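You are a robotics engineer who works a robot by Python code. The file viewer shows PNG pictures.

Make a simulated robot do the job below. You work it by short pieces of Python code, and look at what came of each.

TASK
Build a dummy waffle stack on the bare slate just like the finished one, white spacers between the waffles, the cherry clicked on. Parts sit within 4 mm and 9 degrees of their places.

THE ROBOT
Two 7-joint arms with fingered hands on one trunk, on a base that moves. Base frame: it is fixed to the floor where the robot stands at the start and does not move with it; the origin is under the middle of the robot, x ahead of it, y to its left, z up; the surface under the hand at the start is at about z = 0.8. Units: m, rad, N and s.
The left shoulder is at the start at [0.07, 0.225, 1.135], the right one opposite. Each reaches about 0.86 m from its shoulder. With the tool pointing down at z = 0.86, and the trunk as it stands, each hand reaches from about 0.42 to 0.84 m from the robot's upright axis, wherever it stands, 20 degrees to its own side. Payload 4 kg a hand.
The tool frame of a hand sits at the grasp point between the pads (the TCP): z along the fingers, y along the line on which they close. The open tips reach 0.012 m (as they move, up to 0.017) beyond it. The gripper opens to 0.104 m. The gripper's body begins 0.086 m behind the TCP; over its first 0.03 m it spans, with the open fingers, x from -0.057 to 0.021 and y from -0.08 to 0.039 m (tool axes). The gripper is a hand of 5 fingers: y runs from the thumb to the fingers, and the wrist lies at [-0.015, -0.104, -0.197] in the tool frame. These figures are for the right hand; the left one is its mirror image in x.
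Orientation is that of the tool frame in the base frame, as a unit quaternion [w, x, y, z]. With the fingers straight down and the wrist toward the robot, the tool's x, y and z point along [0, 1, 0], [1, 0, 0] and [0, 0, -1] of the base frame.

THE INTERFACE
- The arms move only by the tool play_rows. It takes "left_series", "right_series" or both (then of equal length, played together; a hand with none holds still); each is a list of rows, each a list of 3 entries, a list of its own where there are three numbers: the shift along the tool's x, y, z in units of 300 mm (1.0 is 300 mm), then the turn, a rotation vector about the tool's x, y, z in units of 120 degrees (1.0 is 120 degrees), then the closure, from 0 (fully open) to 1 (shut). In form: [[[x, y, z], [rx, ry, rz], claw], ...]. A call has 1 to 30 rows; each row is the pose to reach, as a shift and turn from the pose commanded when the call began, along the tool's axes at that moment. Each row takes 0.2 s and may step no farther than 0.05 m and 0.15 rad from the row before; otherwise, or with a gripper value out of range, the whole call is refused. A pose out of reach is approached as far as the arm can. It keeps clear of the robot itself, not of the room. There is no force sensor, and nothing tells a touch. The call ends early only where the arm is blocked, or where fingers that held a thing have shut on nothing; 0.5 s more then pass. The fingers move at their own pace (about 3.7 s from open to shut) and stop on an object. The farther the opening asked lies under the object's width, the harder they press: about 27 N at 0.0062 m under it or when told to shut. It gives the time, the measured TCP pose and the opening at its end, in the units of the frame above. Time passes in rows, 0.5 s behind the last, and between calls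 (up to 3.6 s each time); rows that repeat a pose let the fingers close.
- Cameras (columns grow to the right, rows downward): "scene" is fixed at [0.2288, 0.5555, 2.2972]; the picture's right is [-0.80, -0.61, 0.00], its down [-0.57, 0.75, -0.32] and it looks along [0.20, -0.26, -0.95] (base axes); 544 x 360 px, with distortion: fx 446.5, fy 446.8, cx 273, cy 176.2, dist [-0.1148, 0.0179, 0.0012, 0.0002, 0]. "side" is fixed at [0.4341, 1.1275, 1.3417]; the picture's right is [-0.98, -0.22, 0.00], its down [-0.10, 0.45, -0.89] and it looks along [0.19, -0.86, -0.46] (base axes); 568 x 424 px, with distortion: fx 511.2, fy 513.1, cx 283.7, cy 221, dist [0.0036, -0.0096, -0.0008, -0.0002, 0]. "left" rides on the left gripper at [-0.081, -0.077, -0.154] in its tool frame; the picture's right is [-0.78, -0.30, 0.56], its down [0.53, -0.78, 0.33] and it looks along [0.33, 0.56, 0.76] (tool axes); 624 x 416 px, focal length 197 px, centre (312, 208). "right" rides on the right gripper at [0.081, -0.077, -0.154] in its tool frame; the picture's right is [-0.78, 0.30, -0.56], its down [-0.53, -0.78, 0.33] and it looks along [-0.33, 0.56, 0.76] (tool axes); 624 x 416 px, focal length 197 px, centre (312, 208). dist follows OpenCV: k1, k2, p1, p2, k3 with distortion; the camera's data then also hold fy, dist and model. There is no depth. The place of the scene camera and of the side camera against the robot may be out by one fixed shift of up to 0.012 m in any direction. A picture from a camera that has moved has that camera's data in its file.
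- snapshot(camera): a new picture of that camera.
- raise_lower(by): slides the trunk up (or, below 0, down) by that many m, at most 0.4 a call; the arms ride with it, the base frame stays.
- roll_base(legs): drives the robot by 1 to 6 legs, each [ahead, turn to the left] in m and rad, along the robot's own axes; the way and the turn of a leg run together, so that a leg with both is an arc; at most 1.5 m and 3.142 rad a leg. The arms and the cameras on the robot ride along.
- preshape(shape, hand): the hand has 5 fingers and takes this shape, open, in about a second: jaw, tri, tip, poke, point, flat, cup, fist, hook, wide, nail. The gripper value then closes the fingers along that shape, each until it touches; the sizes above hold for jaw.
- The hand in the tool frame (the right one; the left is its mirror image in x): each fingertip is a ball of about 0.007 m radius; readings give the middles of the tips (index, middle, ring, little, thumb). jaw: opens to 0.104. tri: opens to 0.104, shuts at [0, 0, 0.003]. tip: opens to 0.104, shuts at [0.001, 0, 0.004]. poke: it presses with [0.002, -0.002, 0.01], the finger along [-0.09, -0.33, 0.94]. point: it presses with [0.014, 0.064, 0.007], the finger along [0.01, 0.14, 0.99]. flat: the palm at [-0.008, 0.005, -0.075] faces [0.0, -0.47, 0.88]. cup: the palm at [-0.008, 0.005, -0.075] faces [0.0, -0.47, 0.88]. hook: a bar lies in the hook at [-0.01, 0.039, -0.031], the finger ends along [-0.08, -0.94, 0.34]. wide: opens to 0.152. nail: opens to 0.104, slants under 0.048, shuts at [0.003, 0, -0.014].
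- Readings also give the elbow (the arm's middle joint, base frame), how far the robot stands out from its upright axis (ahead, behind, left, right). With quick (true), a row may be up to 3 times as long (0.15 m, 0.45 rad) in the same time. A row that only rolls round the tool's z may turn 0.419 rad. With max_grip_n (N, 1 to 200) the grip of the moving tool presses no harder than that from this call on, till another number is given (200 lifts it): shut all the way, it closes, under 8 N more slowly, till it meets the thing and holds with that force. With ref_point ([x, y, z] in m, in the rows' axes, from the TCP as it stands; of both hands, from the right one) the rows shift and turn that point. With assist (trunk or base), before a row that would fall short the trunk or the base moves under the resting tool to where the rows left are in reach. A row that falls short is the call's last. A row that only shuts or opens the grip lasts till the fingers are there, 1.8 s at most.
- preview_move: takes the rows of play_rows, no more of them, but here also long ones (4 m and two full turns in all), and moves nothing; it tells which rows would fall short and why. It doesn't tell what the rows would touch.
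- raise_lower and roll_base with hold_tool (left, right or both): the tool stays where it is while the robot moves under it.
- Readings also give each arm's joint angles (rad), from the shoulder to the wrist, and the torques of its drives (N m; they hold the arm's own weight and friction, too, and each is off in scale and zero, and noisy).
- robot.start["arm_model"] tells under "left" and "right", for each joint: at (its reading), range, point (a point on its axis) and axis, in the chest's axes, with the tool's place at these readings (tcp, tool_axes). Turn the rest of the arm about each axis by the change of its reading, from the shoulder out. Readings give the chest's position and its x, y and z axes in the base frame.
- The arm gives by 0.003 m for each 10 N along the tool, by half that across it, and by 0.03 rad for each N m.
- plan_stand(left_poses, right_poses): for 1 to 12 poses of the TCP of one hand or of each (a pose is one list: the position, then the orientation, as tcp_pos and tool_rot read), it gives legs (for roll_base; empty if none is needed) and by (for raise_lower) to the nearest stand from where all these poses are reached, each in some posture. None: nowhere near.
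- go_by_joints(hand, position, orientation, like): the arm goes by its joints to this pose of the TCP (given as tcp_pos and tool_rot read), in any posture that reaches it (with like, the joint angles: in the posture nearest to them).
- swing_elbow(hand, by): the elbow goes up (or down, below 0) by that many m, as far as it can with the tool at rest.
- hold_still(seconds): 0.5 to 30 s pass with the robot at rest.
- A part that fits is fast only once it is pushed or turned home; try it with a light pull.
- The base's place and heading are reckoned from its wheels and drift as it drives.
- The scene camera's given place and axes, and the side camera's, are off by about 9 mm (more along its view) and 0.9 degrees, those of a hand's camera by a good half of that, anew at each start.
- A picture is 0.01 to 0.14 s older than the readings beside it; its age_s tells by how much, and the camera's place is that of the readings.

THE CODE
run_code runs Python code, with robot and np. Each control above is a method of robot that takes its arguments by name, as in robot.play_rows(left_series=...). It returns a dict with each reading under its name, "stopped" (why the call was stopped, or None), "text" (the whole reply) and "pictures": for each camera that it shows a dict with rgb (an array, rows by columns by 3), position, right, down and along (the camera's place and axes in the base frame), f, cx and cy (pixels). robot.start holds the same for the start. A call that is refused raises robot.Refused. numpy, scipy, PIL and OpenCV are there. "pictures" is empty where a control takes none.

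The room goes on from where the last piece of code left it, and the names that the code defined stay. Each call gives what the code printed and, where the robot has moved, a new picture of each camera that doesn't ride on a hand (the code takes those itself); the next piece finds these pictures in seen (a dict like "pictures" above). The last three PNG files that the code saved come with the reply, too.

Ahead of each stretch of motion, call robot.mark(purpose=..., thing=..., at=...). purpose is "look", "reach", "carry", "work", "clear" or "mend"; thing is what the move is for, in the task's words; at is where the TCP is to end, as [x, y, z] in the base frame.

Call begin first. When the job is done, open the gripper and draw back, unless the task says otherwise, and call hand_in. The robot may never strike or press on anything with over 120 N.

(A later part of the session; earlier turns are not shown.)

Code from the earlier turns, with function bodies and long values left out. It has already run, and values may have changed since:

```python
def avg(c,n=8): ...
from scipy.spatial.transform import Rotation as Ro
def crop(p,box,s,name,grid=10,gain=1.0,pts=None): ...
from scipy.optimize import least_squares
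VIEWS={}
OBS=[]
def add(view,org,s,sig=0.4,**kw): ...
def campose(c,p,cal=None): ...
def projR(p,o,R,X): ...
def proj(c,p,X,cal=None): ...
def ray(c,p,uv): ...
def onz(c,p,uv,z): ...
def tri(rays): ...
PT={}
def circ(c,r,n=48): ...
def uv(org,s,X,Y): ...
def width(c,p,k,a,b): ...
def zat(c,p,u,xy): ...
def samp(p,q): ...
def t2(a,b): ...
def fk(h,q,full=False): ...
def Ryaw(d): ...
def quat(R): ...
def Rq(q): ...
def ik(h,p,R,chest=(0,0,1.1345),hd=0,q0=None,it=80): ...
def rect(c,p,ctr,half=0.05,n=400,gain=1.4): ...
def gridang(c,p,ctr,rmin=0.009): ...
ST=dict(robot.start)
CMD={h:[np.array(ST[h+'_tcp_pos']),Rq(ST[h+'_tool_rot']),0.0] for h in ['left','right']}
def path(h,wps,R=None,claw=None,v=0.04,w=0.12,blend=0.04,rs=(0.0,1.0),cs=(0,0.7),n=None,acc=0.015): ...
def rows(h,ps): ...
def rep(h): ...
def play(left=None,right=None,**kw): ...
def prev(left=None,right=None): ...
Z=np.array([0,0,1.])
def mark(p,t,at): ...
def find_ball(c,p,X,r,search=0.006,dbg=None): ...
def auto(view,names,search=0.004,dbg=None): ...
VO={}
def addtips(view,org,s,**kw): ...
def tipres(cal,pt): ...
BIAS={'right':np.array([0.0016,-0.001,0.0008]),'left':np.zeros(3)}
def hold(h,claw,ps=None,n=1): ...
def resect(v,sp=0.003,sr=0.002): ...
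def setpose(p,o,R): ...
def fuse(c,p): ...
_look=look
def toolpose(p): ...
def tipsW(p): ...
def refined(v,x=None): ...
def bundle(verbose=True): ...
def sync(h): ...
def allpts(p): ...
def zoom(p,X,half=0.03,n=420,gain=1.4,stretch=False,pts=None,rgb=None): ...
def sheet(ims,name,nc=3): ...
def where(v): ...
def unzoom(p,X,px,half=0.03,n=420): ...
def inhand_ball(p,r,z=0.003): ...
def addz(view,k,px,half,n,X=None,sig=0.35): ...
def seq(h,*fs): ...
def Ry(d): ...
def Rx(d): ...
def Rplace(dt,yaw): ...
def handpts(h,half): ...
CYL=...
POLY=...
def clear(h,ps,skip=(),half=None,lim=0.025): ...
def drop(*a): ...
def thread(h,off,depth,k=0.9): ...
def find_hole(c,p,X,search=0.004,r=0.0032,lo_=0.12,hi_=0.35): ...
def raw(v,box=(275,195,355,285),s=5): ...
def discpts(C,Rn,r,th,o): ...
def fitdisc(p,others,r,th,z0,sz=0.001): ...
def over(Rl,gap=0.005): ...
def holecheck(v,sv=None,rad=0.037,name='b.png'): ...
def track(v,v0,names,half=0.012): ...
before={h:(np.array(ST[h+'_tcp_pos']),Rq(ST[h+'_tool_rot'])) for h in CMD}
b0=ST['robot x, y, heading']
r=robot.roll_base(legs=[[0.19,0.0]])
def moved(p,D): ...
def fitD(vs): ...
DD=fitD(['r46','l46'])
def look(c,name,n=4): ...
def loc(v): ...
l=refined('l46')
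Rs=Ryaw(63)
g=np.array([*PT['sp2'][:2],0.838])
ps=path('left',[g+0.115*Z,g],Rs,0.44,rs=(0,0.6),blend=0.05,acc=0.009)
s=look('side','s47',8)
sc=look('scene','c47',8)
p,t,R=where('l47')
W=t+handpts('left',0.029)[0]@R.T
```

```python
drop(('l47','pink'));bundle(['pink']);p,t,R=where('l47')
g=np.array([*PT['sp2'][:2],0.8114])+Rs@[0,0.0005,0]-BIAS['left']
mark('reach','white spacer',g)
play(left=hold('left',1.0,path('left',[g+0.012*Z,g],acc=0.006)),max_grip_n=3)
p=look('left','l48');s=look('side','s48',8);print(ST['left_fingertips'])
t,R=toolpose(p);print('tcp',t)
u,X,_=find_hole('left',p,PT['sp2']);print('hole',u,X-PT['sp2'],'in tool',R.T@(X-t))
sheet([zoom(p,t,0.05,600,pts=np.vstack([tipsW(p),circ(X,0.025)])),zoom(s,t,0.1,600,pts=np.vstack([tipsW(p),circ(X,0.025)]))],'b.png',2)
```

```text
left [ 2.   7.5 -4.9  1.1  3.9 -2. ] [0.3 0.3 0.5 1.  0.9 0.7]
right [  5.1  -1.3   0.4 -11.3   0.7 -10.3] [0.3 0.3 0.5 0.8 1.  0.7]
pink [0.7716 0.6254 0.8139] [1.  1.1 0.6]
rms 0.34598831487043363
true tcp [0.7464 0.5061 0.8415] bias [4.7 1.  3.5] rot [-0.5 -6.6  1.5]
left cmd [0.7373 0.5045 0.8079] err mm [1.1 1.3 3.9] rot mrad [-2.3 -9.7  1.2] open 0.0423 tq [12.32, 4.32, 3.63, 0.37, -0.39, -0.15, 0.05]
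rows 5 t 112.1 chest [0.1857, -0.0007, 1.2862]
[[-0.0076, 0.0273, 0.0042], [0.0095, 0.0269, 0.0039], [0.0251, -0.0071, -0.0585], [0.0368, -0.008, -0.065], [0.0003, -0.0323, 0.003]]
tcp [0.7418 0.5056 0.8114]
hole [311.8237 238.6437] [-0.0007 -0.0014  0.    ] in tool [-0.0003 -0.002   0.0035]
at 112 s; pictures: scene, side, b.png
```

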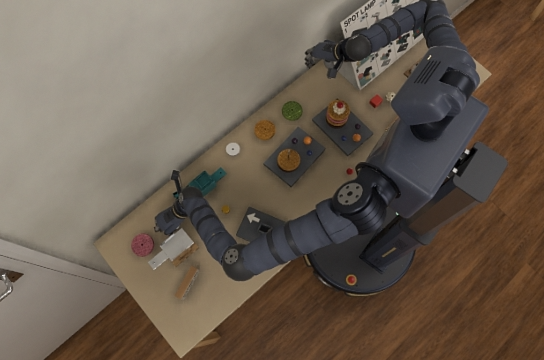

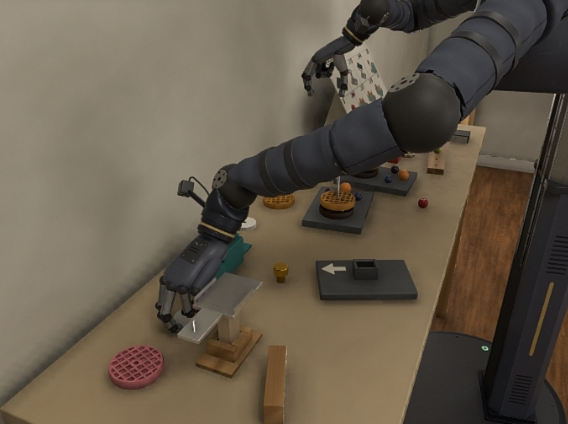

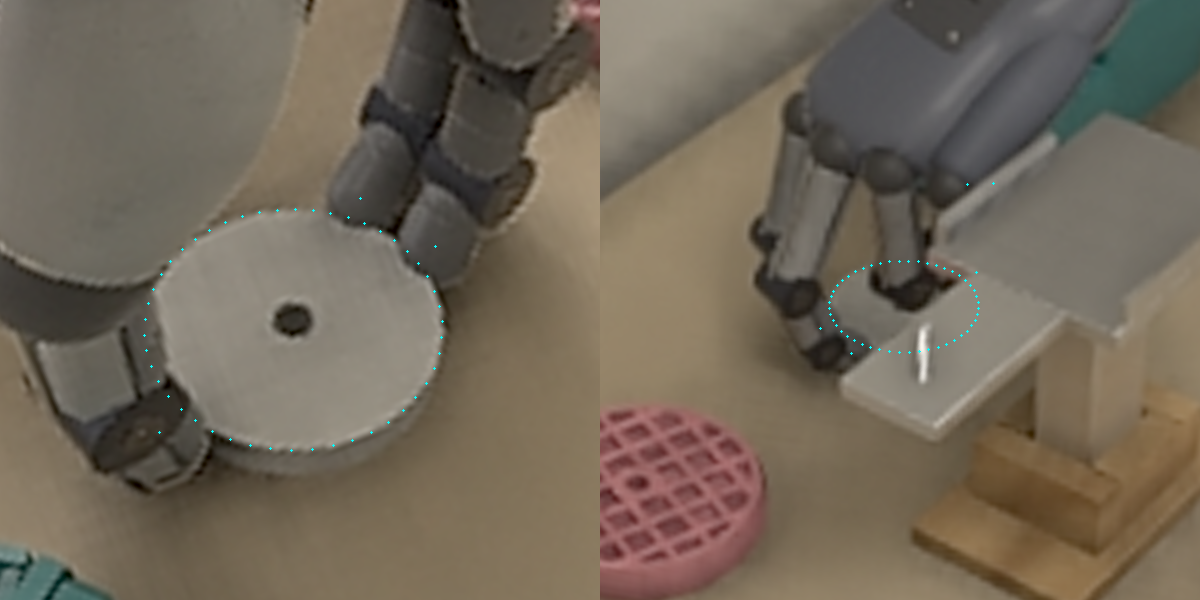

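```python
HT=R.T@(X-t);TH=0.008
mark('carry','white spacer',[*PT['pb'][:2],0.867])
c=CMD['left'][0]
play(left=path('left',[c+[0.002,0,0.03]],acc=0.004),max_grip_n=2.5)
p=look('left','l49');s=look('side','s49',8);print(ST['left_fingertips'])
HT2,RT2=fitdisc(p,[],0.025,0.008,0.004)
c=CMD['left'][0];HT,RT=HT2,np.eye(3);Rl=Ryaw(5);g=over(Rl)-[0.003,0,0.001]
ps=path('left',[[c[0]+0.002,c[1],0.965],[0.56,0.13,0.965],g+0.012*Z,g],Rl,blend=0.04,acc=0.01,v=0.04,rs=(0.28,0.9));clear('left',ps,half=0.022);prev(left=ps+[[g-0.08*Z,Rl,1.0]])
```

```text
left cmd [0.7393 0.5045 0.8379] err mm [ 0.5 -0.2  4.1] rot mrad [-2.3 -9.7  1.2] open 0.0418 tq [13.34, 4.07, 4.65, 0.3, -0.62, -0.12, 0.05]
rows 5 t 113.7 chest [0.185, -0.0001, 1.2853]
[[-0.0084, 0.0269, 0.0044], [0.0095, 0.0269, 0.0039], [0.0247, -0.0057, -0.0605], [0.0355, -0.0064, -0.0662], [0.0003, -0.0323, 0.003]]
disc dz,tilt [0.1187 0.1913 1.9704] top in tool [-0.0002 -0.0016  0.0041] px [311.9935 238.4501]
near: {'plate': (0.0139, 0, 10), 'lamp2': (0.0195, 0, 15), 'rail': (0.0129, 0, 10), 'pin': (0.022, 18, 0)}
19 every row is in reach
left fingertips at the last pose, as now bent (base frame): [[0.579, 0.084, 0.862], [0.578, 0.102, 0.862], [0.543, 0.115, 0.926], [0.541, 0.126, 0.932], [0.519, 0.088, 0.863]]
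at 114 s; pictures: scene, side, c.png
```

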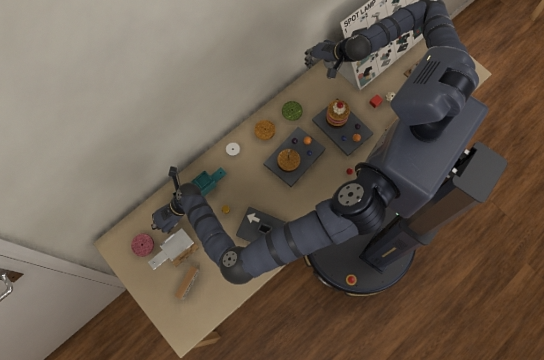

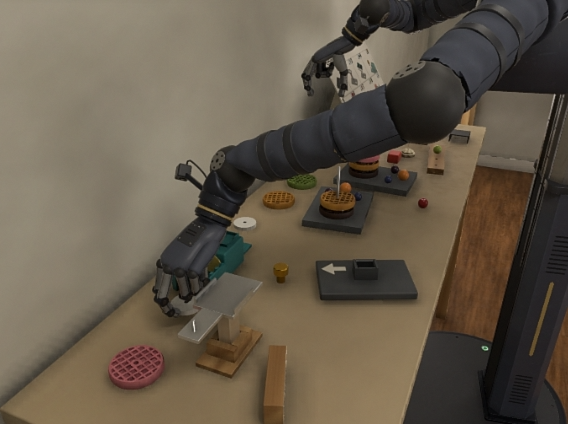

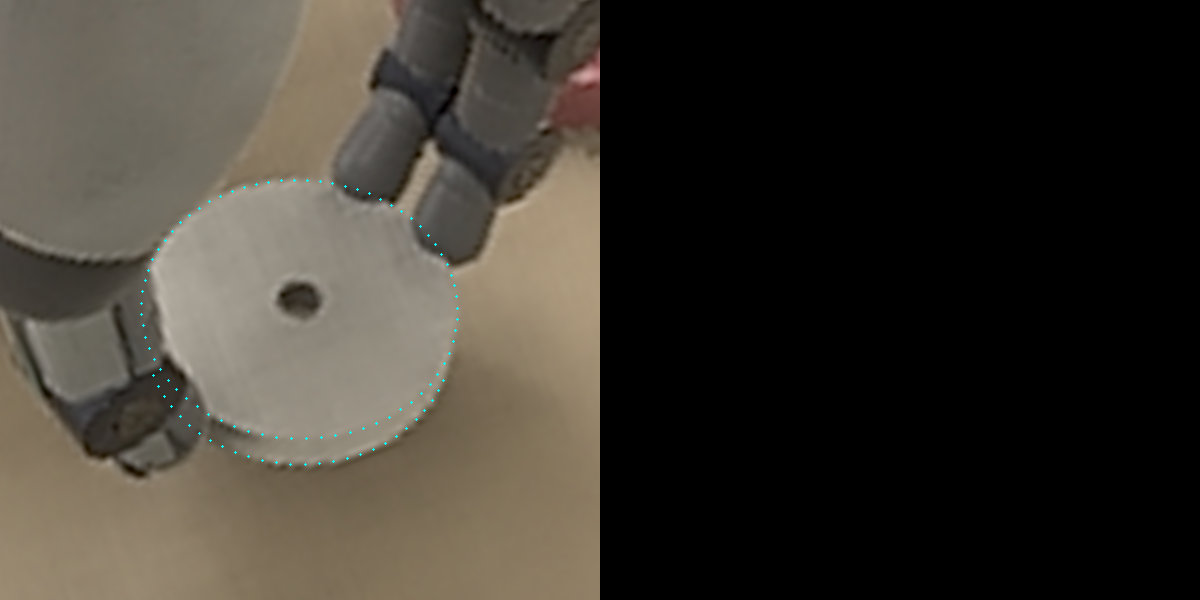

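```python
play(left=ps)
p=look('left','l50');s=look('side','s50',8);print(ST['left_fingertips'])
LM=['blue','orange','purple','g1','gr']
auto('l50',LM,0.005);track('l50','l28',['c2','c3','c4','m1']);bundle(False);print(resect('l50')[1]);off=holecheck('l50','s50',0.025)
crop(p,(0,0,624,416),2,'a.png',20,1.3,pts=allpts(refined('l50')))
```

```text
left cmd [0.553  0.0904 0.9437] err mm [-0.7  2.2  3.2] rot mrad [ 0.2 -5.7 -1. ] open 0.0418 tq [10.96, 0.34, 3.77, 2.41, -0.74, 0.04, 0.01]
rows 18 t 117.8 chest [0.1848, 0.0, 1.2858]
[[-0.0084, 0.0269, 0.0044], [0.0095, 0.0269, 0.0039], [0.0247, -0.0057, -0.0605], [0.0355, -0.0064, -0.0662], [0.0, -0.0322, 0.0033]]
l50 blue[-0.6 -0.8]0.0091 orange[-0.5 -1. ]0.0142 purple[-0.6 -0.8]0.0100 g1[-0.7 -0.5]0.7990 gr[-0.8 -0.8]1.0000 
{'blue': [0.0, -0.2], 'orange': [-0.1, 0.0], 'purple': [0.1, -0.1], 'g1': [0.2, -0.1], 'gr': [0.2, 0.0], 'c2': [-0.0, -0.0], 'c3': [-0.3, 0.1], 'c4': [-0.0, 0.4], 'm1': [0.0, -0.0]}
true tcp [0.5555 0.0927 0.9467] bias [2.4 2.3 3. ] rot [ 0.8 -3.7 -0.8]
hole px [311.6232 238.3624] in tool [ 0.0001 -0.0013  0.0041] bottom - pin top [-0.3  2.7  7. ]
at 118 s; pictures: scene, side, b.png, a.png
```

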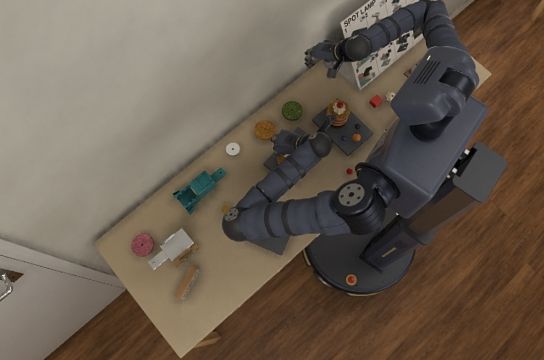

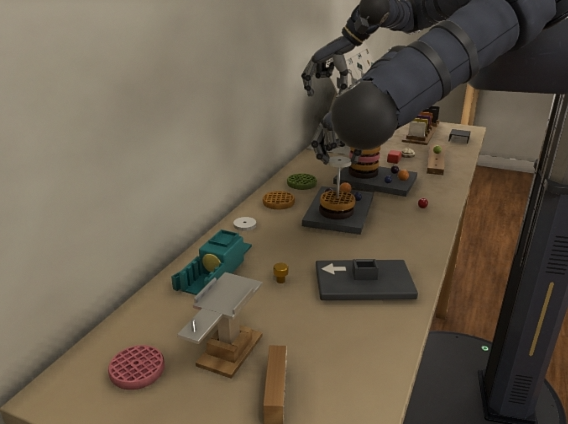

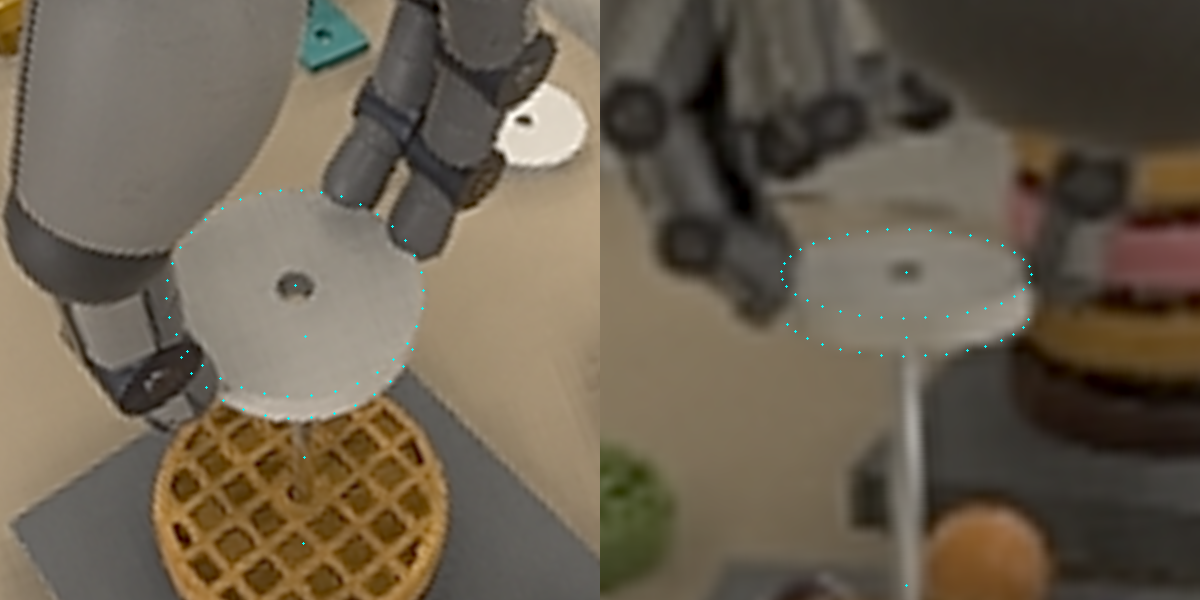

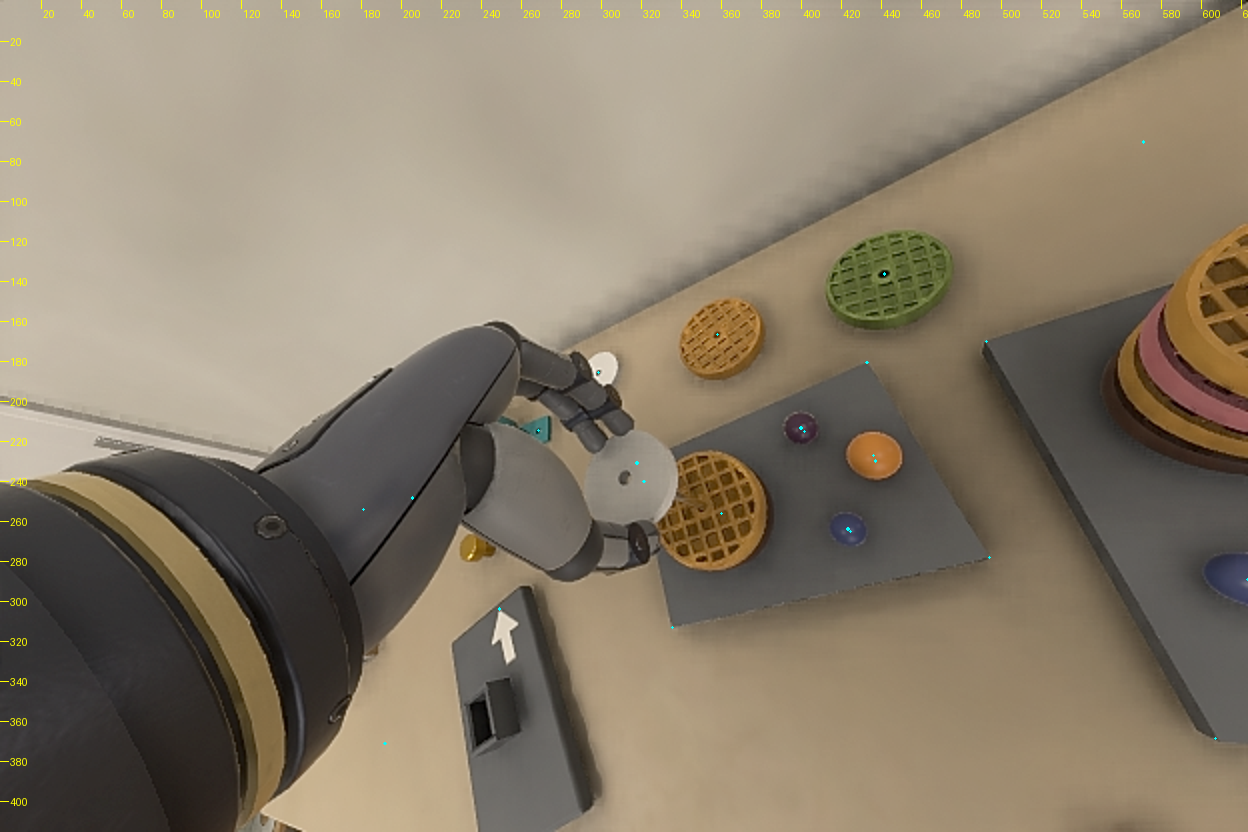

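```python
thread('left',off,0.007,0.85)
p=look('left','l51');s=look('side','s51',8)
auto('l51',LM);track('l51','l50',['c2','c3','c4','m1','arrow']);bundle(False);off=holecheck('l51','s51',0.025)
```

```text
left cmd [0.5532 0.0882 0.9297] err mm [-1.2  1.1  1.3] rot mrad [ 0.2 -5.7 -1. ] open 0.0418 tq [10.68, 0.23, 3.54, 3.48, -0.43, 0.24, -0.01]
rows 4 t 119.1 chest [0.1851, -0.0002, 1.2858]
l51 blue[-0.4 -1.4]0.0090 orange[-0.3 -1.5]0.0140 purple[-0.2 -1.1]0.0102 g1[-0.3 -0.5]0.9781 gr[-0.5 -0.7]0.9930 
true tcp [0.5552 0.089  0.9316] bias [2.  0.8 1.9] rot [ 1.9 -3.6 -0.5]
hole px [311.4381 238.2127] in tool [ 0.0003 -0.001   0.0041] bottom - pin top [-0.3 -0.8 -8.2]
at 119 s; pictures: scene, side, b.png
```

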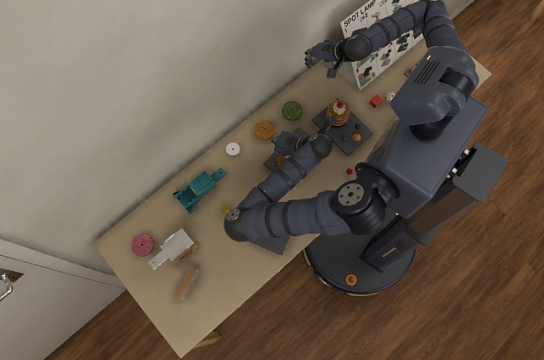

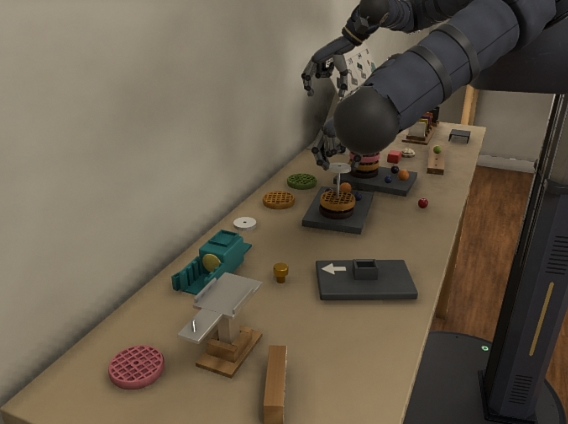

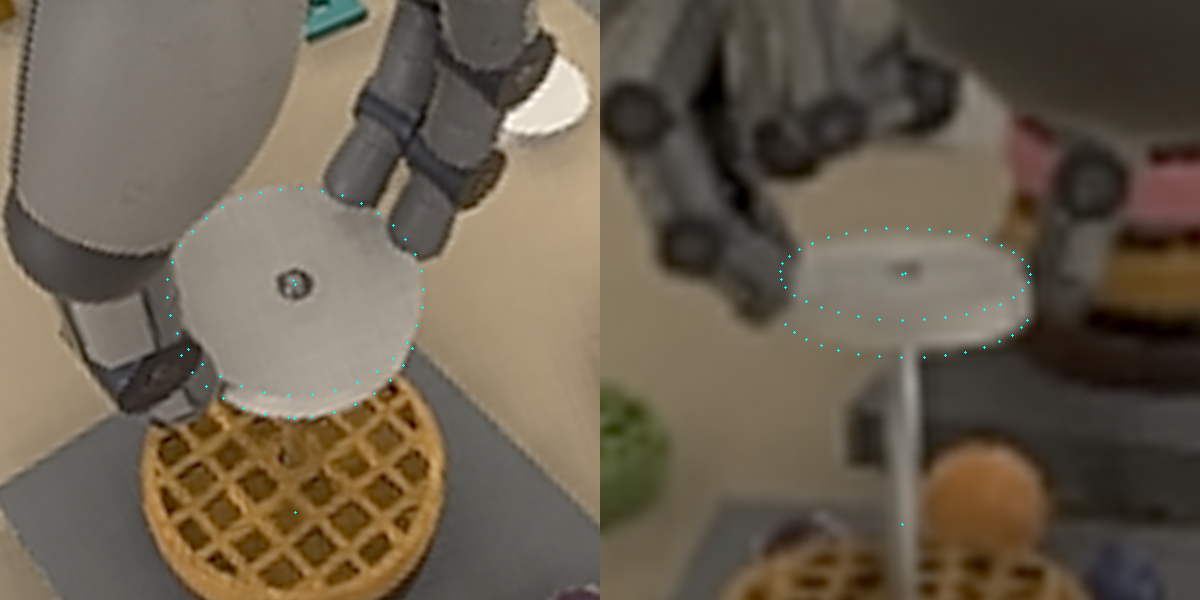

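```python
c=CMD['left'][0];e=np.array([c[0]+0.0003,c[1]+0.0009,0.866])
play(left=path('left',[c+[0.0003,0.0009,-0.003],e],acc=0.004,v=0.014,blend=0.002))
mark('clear','white spacer',e)
play(left=hold('left',0.44))
p=look('left','l52');s=look('side','s52',8)
auto('l52',LM);bundle(False);pr,t,R=where('l52')
X=PT['pb']+0.044*Z;pts=circ(X,0.025)
sheet([zoom(pr,X,0.07,600,pts=pts),zoom(s,X,0.07,600,pts=pts)],'b.png',2)
Rs=Ryaw(63);g=np.array([*PT['pink'][:2],0.845])-[0.004,0.001,0.003]
ps=path('left',[e+[0,0.004,0.09],[0.72,0.46,0.985],g+0.125*Z,g],Rs,0.14,rs=(0.2,0.8),cs=(0.2,0.8),blend=0.05,acc=0.012);clear('left',ps);prev(left=ps+[[g-0.033*Z,Rs,0.14]])
```

```text
left cmd [0.5535 0.0891 0.866 ] err mm [-1.4  1.1  3.1] rot mrad [ 0.2 -5.7 -1. ] open 0.0423 tq [10.78, 0.11, 3.69, 3.32, -0.48, 0.48, 0.07]
rows 8 t 121.1 chest [0.1849, 0.0004, 1.2866]
left cmd [0.5535 0.0891 0.866 ] err mm [-1.3  0.9  3. ] rot mrad [-1.2 -4.3 -1. ] open 0.0593 tq [10.85, 0.92, 3.37, 3.28, -0.68, -0.11, -0.01]
rows 1 t 122.6 chest [0.1849, -0.0001, 1.2865]
l52 blue[-0.3 -0.8]0.0103 orange[-0.1 -0.9]0.0142 purple[-0.2 -0.8]0.0103 g1[-0.2 -0.2]0.9024 gr[-0.5 -0.5]0.9872 
true tcp [0.5557 0.0887 0.8689] bias [ 2.2 -0.4  2.9] rot [ 0.3 -2.4 -1.1]
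near: {'pin': (0.0137, 0, 13)}
23 every row is in reach
left fingertips at the last pose, as now bent (base frame): [[0.791, 0.653, 0.808], [0.775, 0.661, 0.808], [0.741, 0.63, 0.867], [0.73, 0.635, 0.874], [0.75, 0.592, 0.809]]
at 123 s; pictures: scene, side, b.png
```

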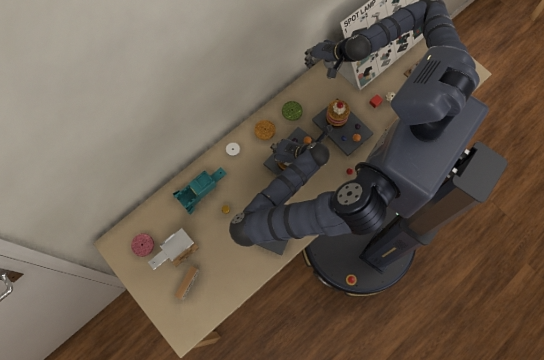

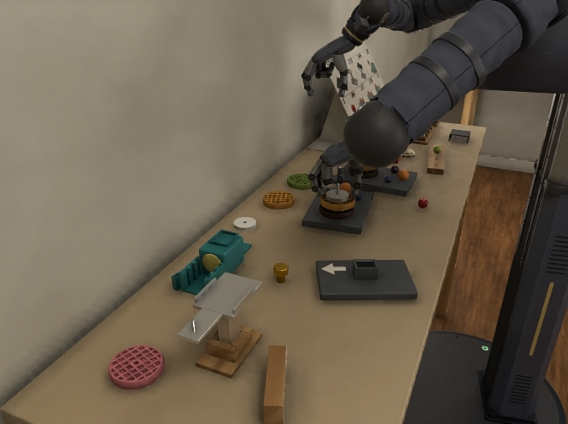

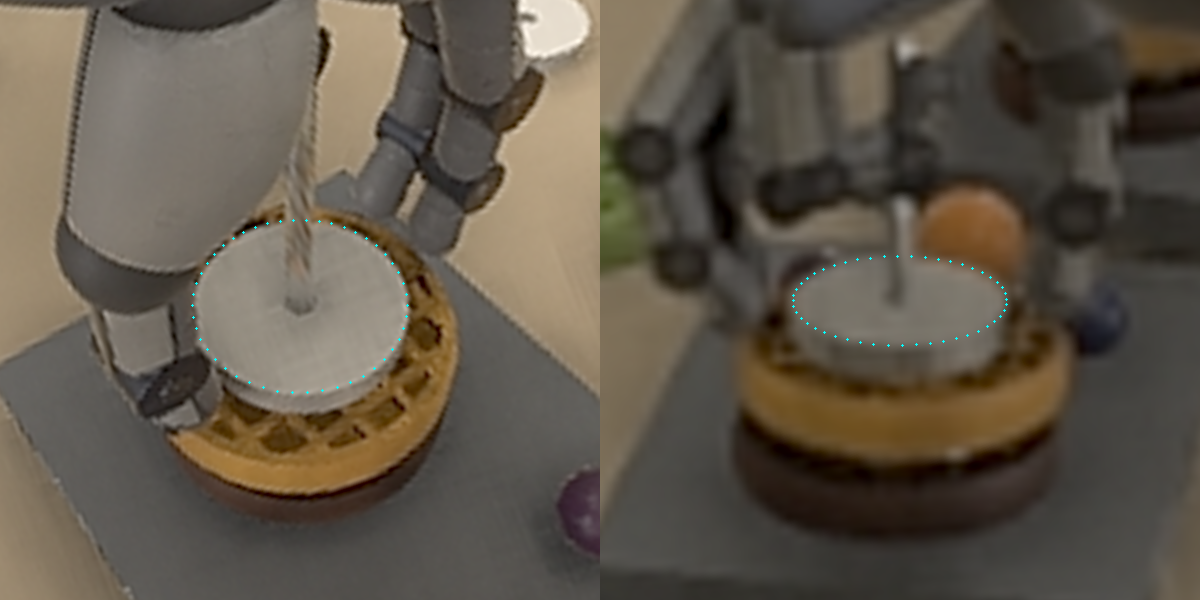

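```python
mark('reach','pink waffle',g)
play(left=ps)
p=look('left','l53');s=look('side','s53',8);print(ST['left_fingertips'],ST['left_joint angles'])
auto('l53',['pink'],0.006);bundle(['pink']);p,t,R=where('l53');print(gridang('left',p,PT['pink']))
crop(p,(0,0,624,416),2,'a.png',20,1.3,pts=allpts(p))
crop(s,(60,180,300,420),4,'b.png',20,1.4,pts=proj('side',s,tipsW(p)))
```

```text
left cmd [0.7676 0.6245 0.842 ] err mm [-0.9 -2.   2. ] rot mrad [ 3.  -4.8 -5.1] open 0.0906 tq [14.16, 4.77, 4.06, -0.23, -0.49, 0.07, 0.03]
rows 22 t 127.6 chest [0.1851, -0.0001, 1.2852]
[[-0.0089, 0.0522, 0.0044], [0.0087, 0.0511, 0.0039], [0.0246, -0.0074, -0.0552], [0.0363, -0.0079, -0.0618], [0.0009, -0.0527, 0.0031]] [1.007, 0.962, -1.433, 0.86, 0.819, -0.855, 1.398]
l53 pink[-0.7  0.5]0.9558 
left [ 2.   7.5 -4.9  0.9  4.  -2. ] [0.3 0.3 0.5 1.  0.9 0.7]
right [  5.2  -1.3   0.5 -11.3   0.7 -10.4] [0.3 0.3 0.5 0.8 1.  0.7]
pink [0.7712 0.6256 0.8139] [0.7 0.8 0.6]
rms 0.34906151863395
true tcp [0.7704 0.6222 0.8434] bias [ 2.7 -2.2  1.4] rot [ 1.4 -5.  -3.3]
(np.float64(-32.0), np.float64(0.011000000000000001))
at 128 s; pictures: scene, side, a.png, b.png
```

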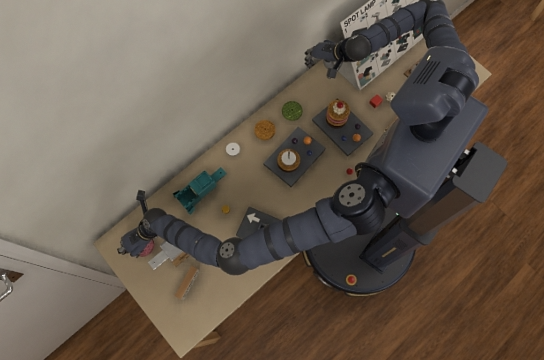

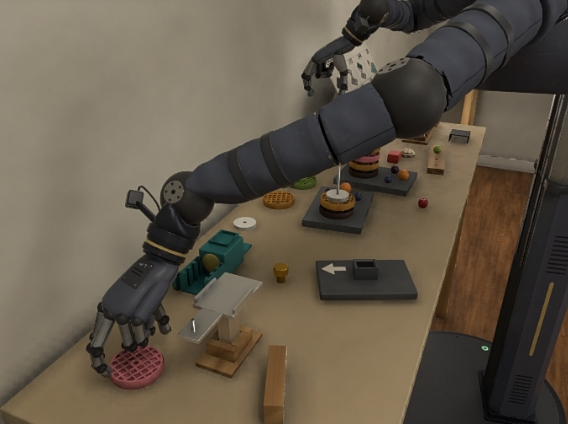

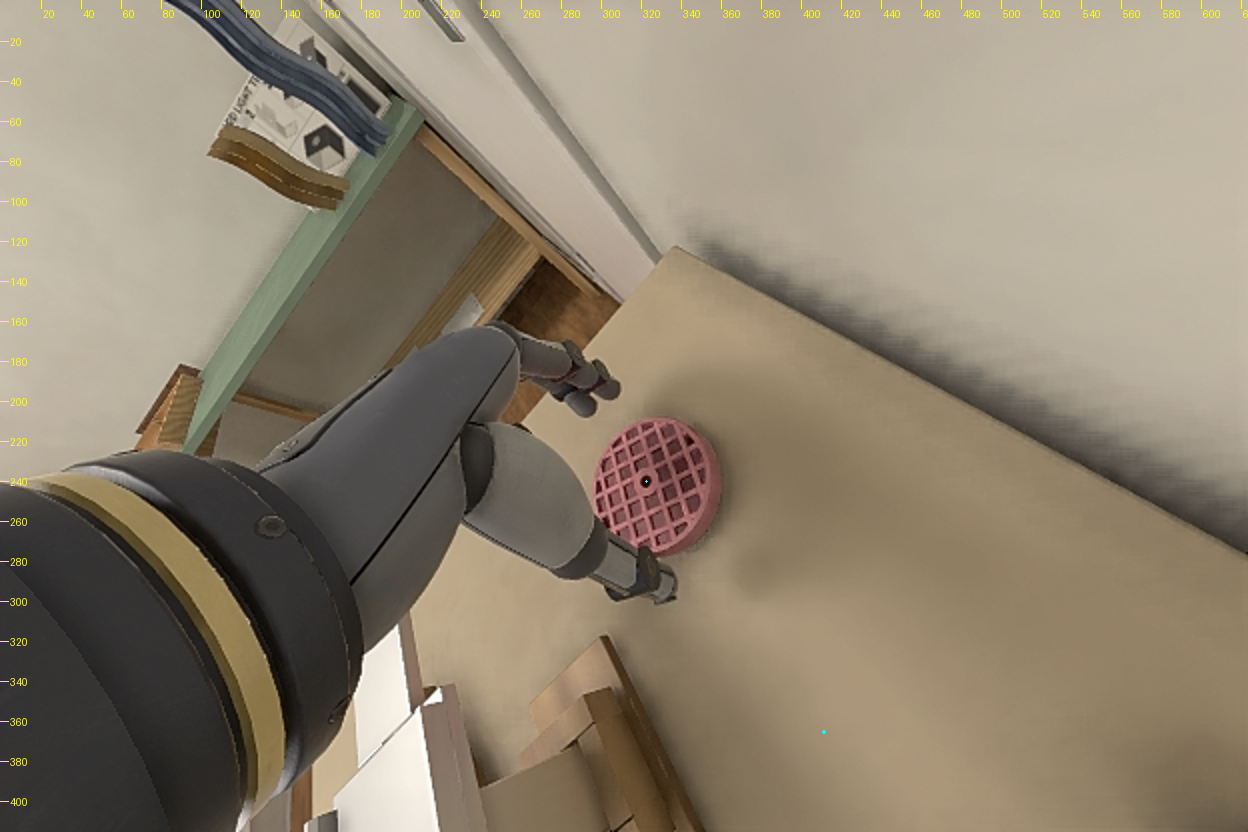

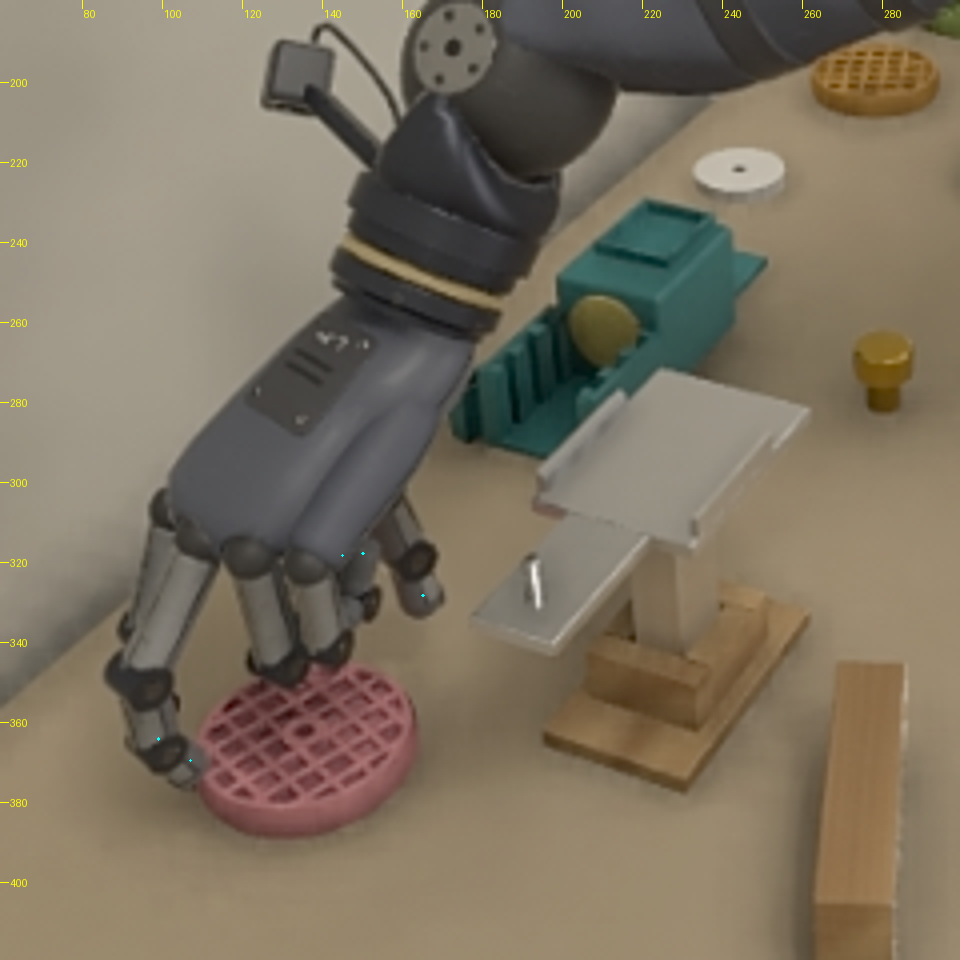

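```python
g=np.array([*PT['pink'][:2],0.8125])+Rs@[0,0.001,0]-BIAS['left']*[1,0.8,1.2]
mark('reach','pink waffle',g)
play(left=hold('left',1.0,path('left',[g+0.015*Z,g],acc=0.007)),max_grip_n=5)
p=look('left','l54');s=look('side','s54',8);print(ST['left_fingertips'])
t,R=toolpose(p);print('tcp',t)
u,X,_=find_hole('left',p,PT['pink']);print('hole',u,X-PT['pink'],'in tool',R.T@(X-t),gridang('left',p,X))
HT=R.T@(X-t);TH=0.014;RT=np.eye(3)
sheet([zoom(q,t,0.06,600,pts=np.vstack([tipsW(p),circ(X,0.037)])) for q in (p,s)],'b.png',2)
c=CMD['left'][0];Rl=Ryaw(1);g=over(Rl)-[0.0024,0.0013,0.0025]
ps=path('left',[[c[0]+0.002,c[1],0.968],[0.70,0.42,0.968],[0.56,0.13,0.965],g+0.014*Z,g],Rl,blend=0.04,acc=0.01,v=0.04,rs=(0.35,0.9));clear('left',ps,half=0.036);prev(left=ps+[[g-0.07*Z,Rl,1.0]])
```

```text
left cmd [0.7689 0.6283 0.8108] err mm [0.1 1.8 3. ] rot mrad [ 3.  -4.8 -5.1] open 0.0706 tq [14.85, 4.19, 2.96, -0.75, -0.43, 0.27, 0.0]
rows 5 t 130.3 chest [0.1849, 0.0001, 1.2853]
[[-0.0085, 0.0409, 0.0041], [0.0086, 0.0411, 0.0039], [0.0237, -0.0067, -0.0604], [0.0358, -0.0077, -0.0662], [0.0, -0.0461, 0.0033]]
tcp [0.772  0.6289 0.8135]
hole [308.556  237.2057] [-0.0001  0.0028  0.    ] in tool [ 0.0006 -0.0009 -0.0004] (np.float64(-32.0), np.float64(0.011000000000000001))
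near: {'plate': (0.0227, 0, 21), 'rail': (0.0166, 0, 21)}
23 every row is in reach
left fingertips at the last pose, as now bent (base frame): [[0.593, 0.08, 0.872], [0.593, 0.098, 0.872], [0.544, 0.113, 0.936], [0.543, 0.125, 0.942], [0.506, 0.088, 0.873]]
at 130 s; pictures: scene, side, b.png
```

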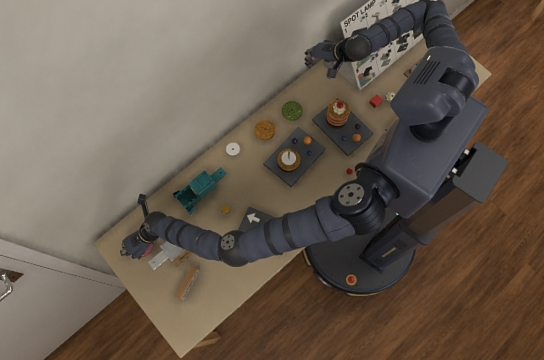

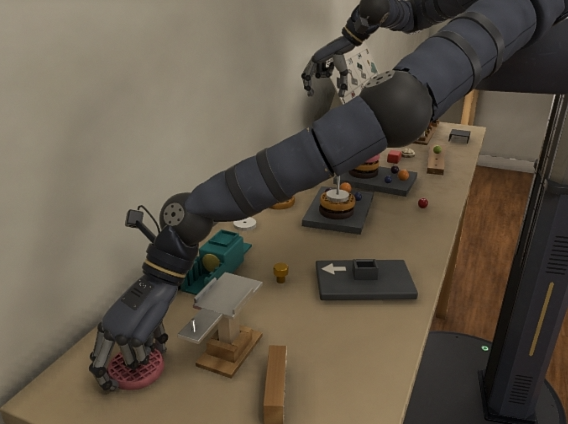

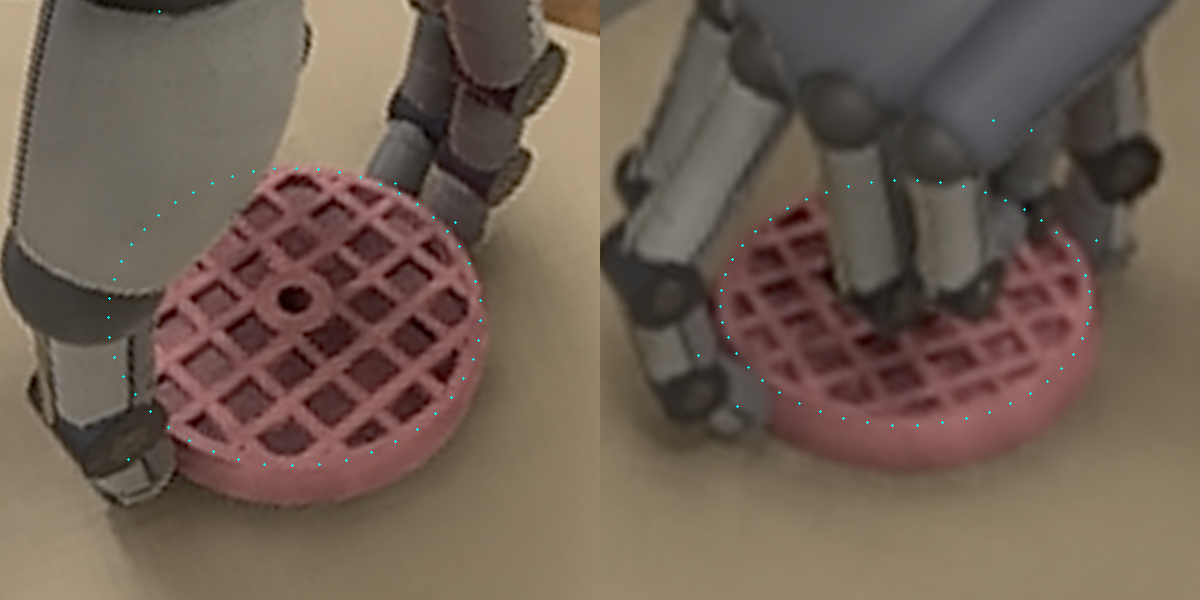

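```python
mark('carry','pink waffle',[*PT['pb'][:2],0.876])
play(left=ps)
p=look('left','l55');s=look('side','s55',8);print(ST['left_fingertips'])
auto('l55',LM,0.005);track('l55','l50',['c2','c3','c4','m1','arrow']);bundle(False);print(resect('l55')[1]);off=holecheck('l55','s55')
```

```text
left cmd [0.553  0.0882 0.9437] err mm [-2.6  0.1  3.1] rot mrad [-1.4  1.4  2.3] open 0.0706 tq [11.42, 0.7, 4.2, 2.74, -0.69, 0.07, 0.03]
rows 22 t 135.2 chest [0.1866, 0.0005, 1.2854]
[[-0.0081, 0.0409, 0.0048], [0.0086, 0.0411, 0.0039], [0.025, -0.0046, -0.0637], [0.0365, -0.0054, -0.0688], [0.0, -0.0461, 0.0033]]
l55 blue[-0.5 -0.6]0.0090 orange[-0.5 -0.6]0.0140 purple[-0.5 -0.4]0.0102 g1[-0.4 -0.2]0.9625 gr[-0.7 -0.3]0.9806 
{'blue': [-0.0, 0.1], 'orange': [-0.0, 0.1], 'purple': [0.0, -0.0], 'g1': [0.1, -0.1], 'gr': [0.2, -0.0], 'c2': [-0.1, -0.0], 'c3': [-0.1, -0.1], 'c4': [-0.1, 0.0], 'm1': [0.0, 0.0], 'arrow': [0.0, 0.1]}
true tcp [0.5542 0.0873 0.9462] bias [ 1.2 -0.9  2.5] rot [-2.7  2.8  0.9]
hole px [308.4636 237.5383] in tool [ 0.0008 -0.0012 -0.0004] bottom - pin top [-1.5 -2.   5. ]
at 135 s; pictures: scene, side, b.png
```

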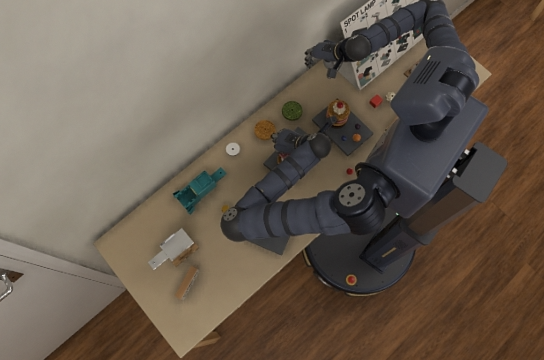

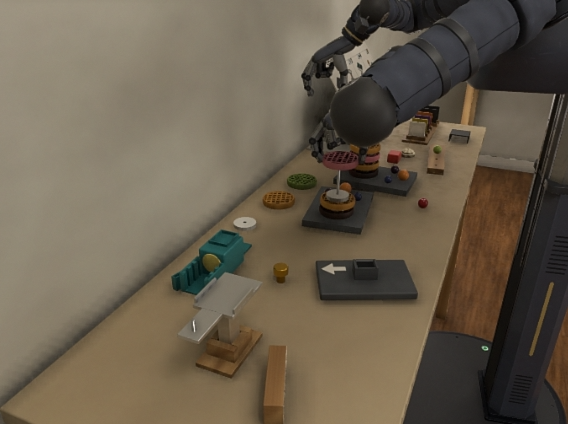

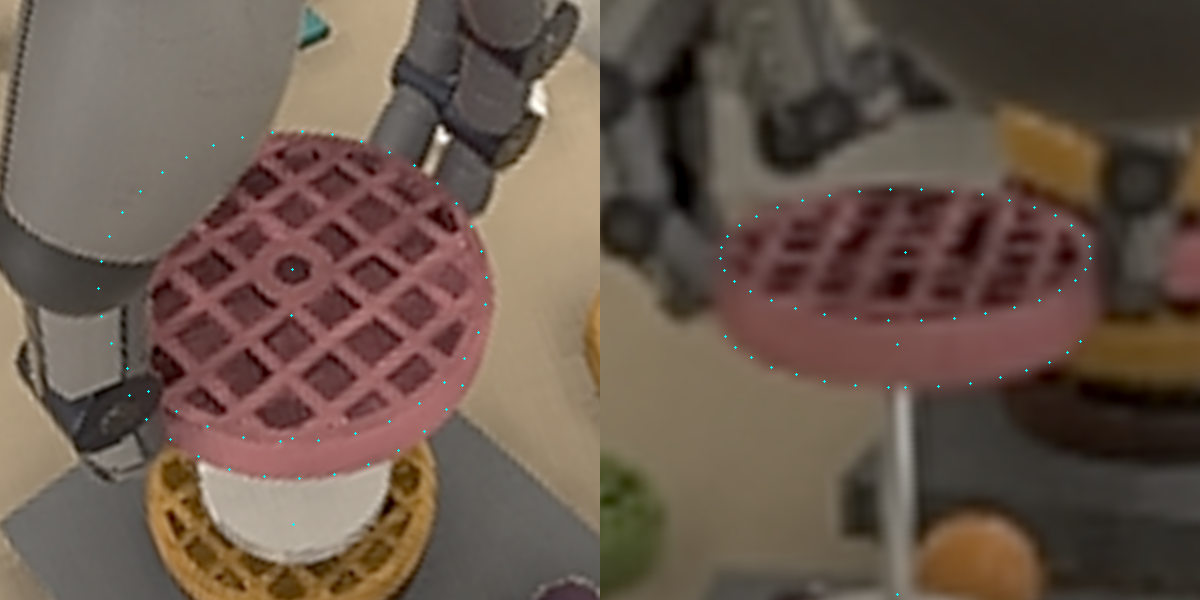

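```python
thread('left',off,0.006,0.8)
p=look('left','l56');s=look('side','s56',8)
auto('l56',LM);track('l56','l55',['c2','c3','c4','m1','arrow']);bundle(False);off=holecheck('l56','s56')
```

```text
left cmd [0.5542 0.0898 0.9327] err mm [-2.3  0.7  2.7] rot mrad [-2.9  2.8  2.3] open 0.0706 tq [10.5, -0.12, 3.96, 2.56, -0.68, 0.03, 0.05]
rows 4 t 136.3 chest [0.1867, 0.0003, 1.2854]
l56 blue[-0.  -0.2]0.0103 orange[ 0.  -0.4]0.0142 purple[-0.1 -0.2]0.0103 g1[-0.3 -0. ]0.8878 gr[-0.2 -0.5]1.0000 
true tcp [0.5553 0.0897 0.9353] bias [ 1.1 -0.1  2.6] rot [-2.9  3.5  0.9]
hole px [308.4518 237.5485] in tool [ 0.0008 -0.0012 -0.0004] bottom - pin top [-0.4  0.4 -6. ]
at 136 s; pictures: scene, side, b.png
```

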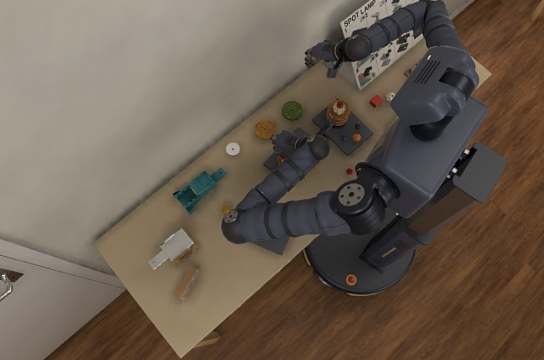

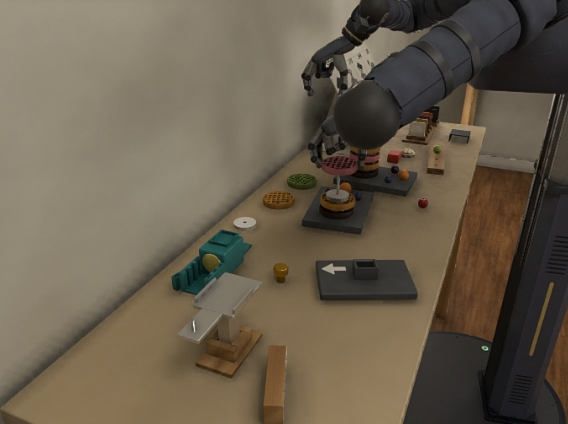

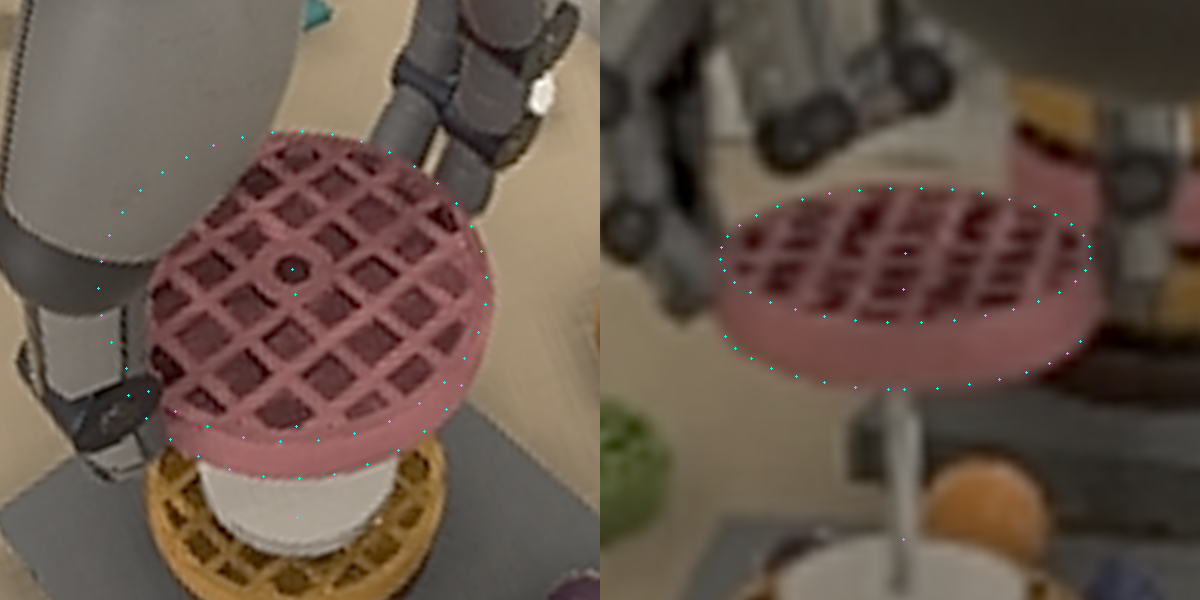

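```python
c=CMD['left'][0];e=np.array([c[0]+0.0003,c[1]-0.0002,0.874])
play(left=path('left',[e],acc=0.005,v=0.014))
mark('clear','pink waffle',e)
play(left=hold('left',0.18))
p=look('left','l57');s=look('side','s57',8)
auto('l57',LM);bundle(False);pr,t,R=where('l57')
X=PT['pb']+0.058*Z;pts=circ(X,0.037)
sheet([zoom(pr,X,0.07,600,pts=pts),zoom(s,X,0.07,600,pts=pts)],'b.png',2)
l=refined('l46');print('edge',[onz('left',l,uv((0,0),2,*a),0.8) for a in [(620,349),(1000,349),(1240,349)]])
CYL['stack']=(PT['pb'][:2],0.039,0.877)
g=np.array([*PT['sp1'][:2],0.838])
for yaw in [25,33,40,47]: print(yaw,end=' ');clear('left',[[g+z*Z,Ryaw(yaw),0.44] for z in [0.2,0,-0.026]],skip=('pin','stack'))
Rs=Ryaw(38);g=g-[0.003,0,0.0025]
ps=path('left',[e+[0,0,0.085],g+[-0.02,-0.005,0.125],g],Rs,0.44,rs=(0.25,0.7),cs=(0.25,0.6),blend=0.03,acc=0.012);clear('left',ps);prev(left=ps+[[g-0.027*Z,Rs,0.44]])
```

```text
left cmd [0.5545 0.0896 0.874 ] err mm [-2.3 -0.7  3.1] rot mrad [ 1.5 -4.2 -3.3] open 0.0702 tq [10.5, 0.67, 3.66, 3.19, -0.8, 0.01, 0.05]
rows 7 t 137.9 chest [0.1868, 0.0002, 1.2857]
left cmd [0.5545 0.0896 0.874 ] err mm [-1.9 -0.7  3.3] rot mrad [ 1.5 -4.2 -3.3] open 0.0834 tq [10.79, 0.05, 3.81, 3.13, -0.68, -0.11, 0.05]
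rows 1 t 139.4 chest [0.1866, 0.0003, 1.2857]
l57 blue[ 0.2 -0.9]0.0103 orange[ 0.4 -1. ]0.0142 purple[ 0.2 -0.9]0.0103 g1[-0.  -0.5]0.8567 gr[ 0.2 -0.7]0.9044 
true tcp [0.557  0.0894 0.8767] bias [ 2.5 -0.2  2.7] rot [ 2.1 -3.1 -0.8]
edge [array([0.8838, 0.5466, 0.8   ]), array([0.8198, 0.2139, 0.8   ]), array([0.8018, 0.1204, 0.8   ])]
25 near: {'wall': (0.0078, 1, 5)}
33 near: {'wall': (0.0111, 6, 5)}
40 near: {'wall': (0.0147, 6, 5)}
47 near: {'wall': (0.0128, 1, 23)}
near: {'pin': (0.0142, 17, 13), 'stack': (0.0033, 16, 2), 'wall': (0.0165, 15, 5)}
16 every row is in reach
left fingertips at the last pose, as now bent (base frame): [[0.787, 0.191, 0.808], [0.777, 0.205, 0.808], [0.722, 0.182, 0.869], [0.714, 0.191, 0.873], [0.703, 0.136, 0.809]]
at 139 s; pictures: scene, side, b.png
```

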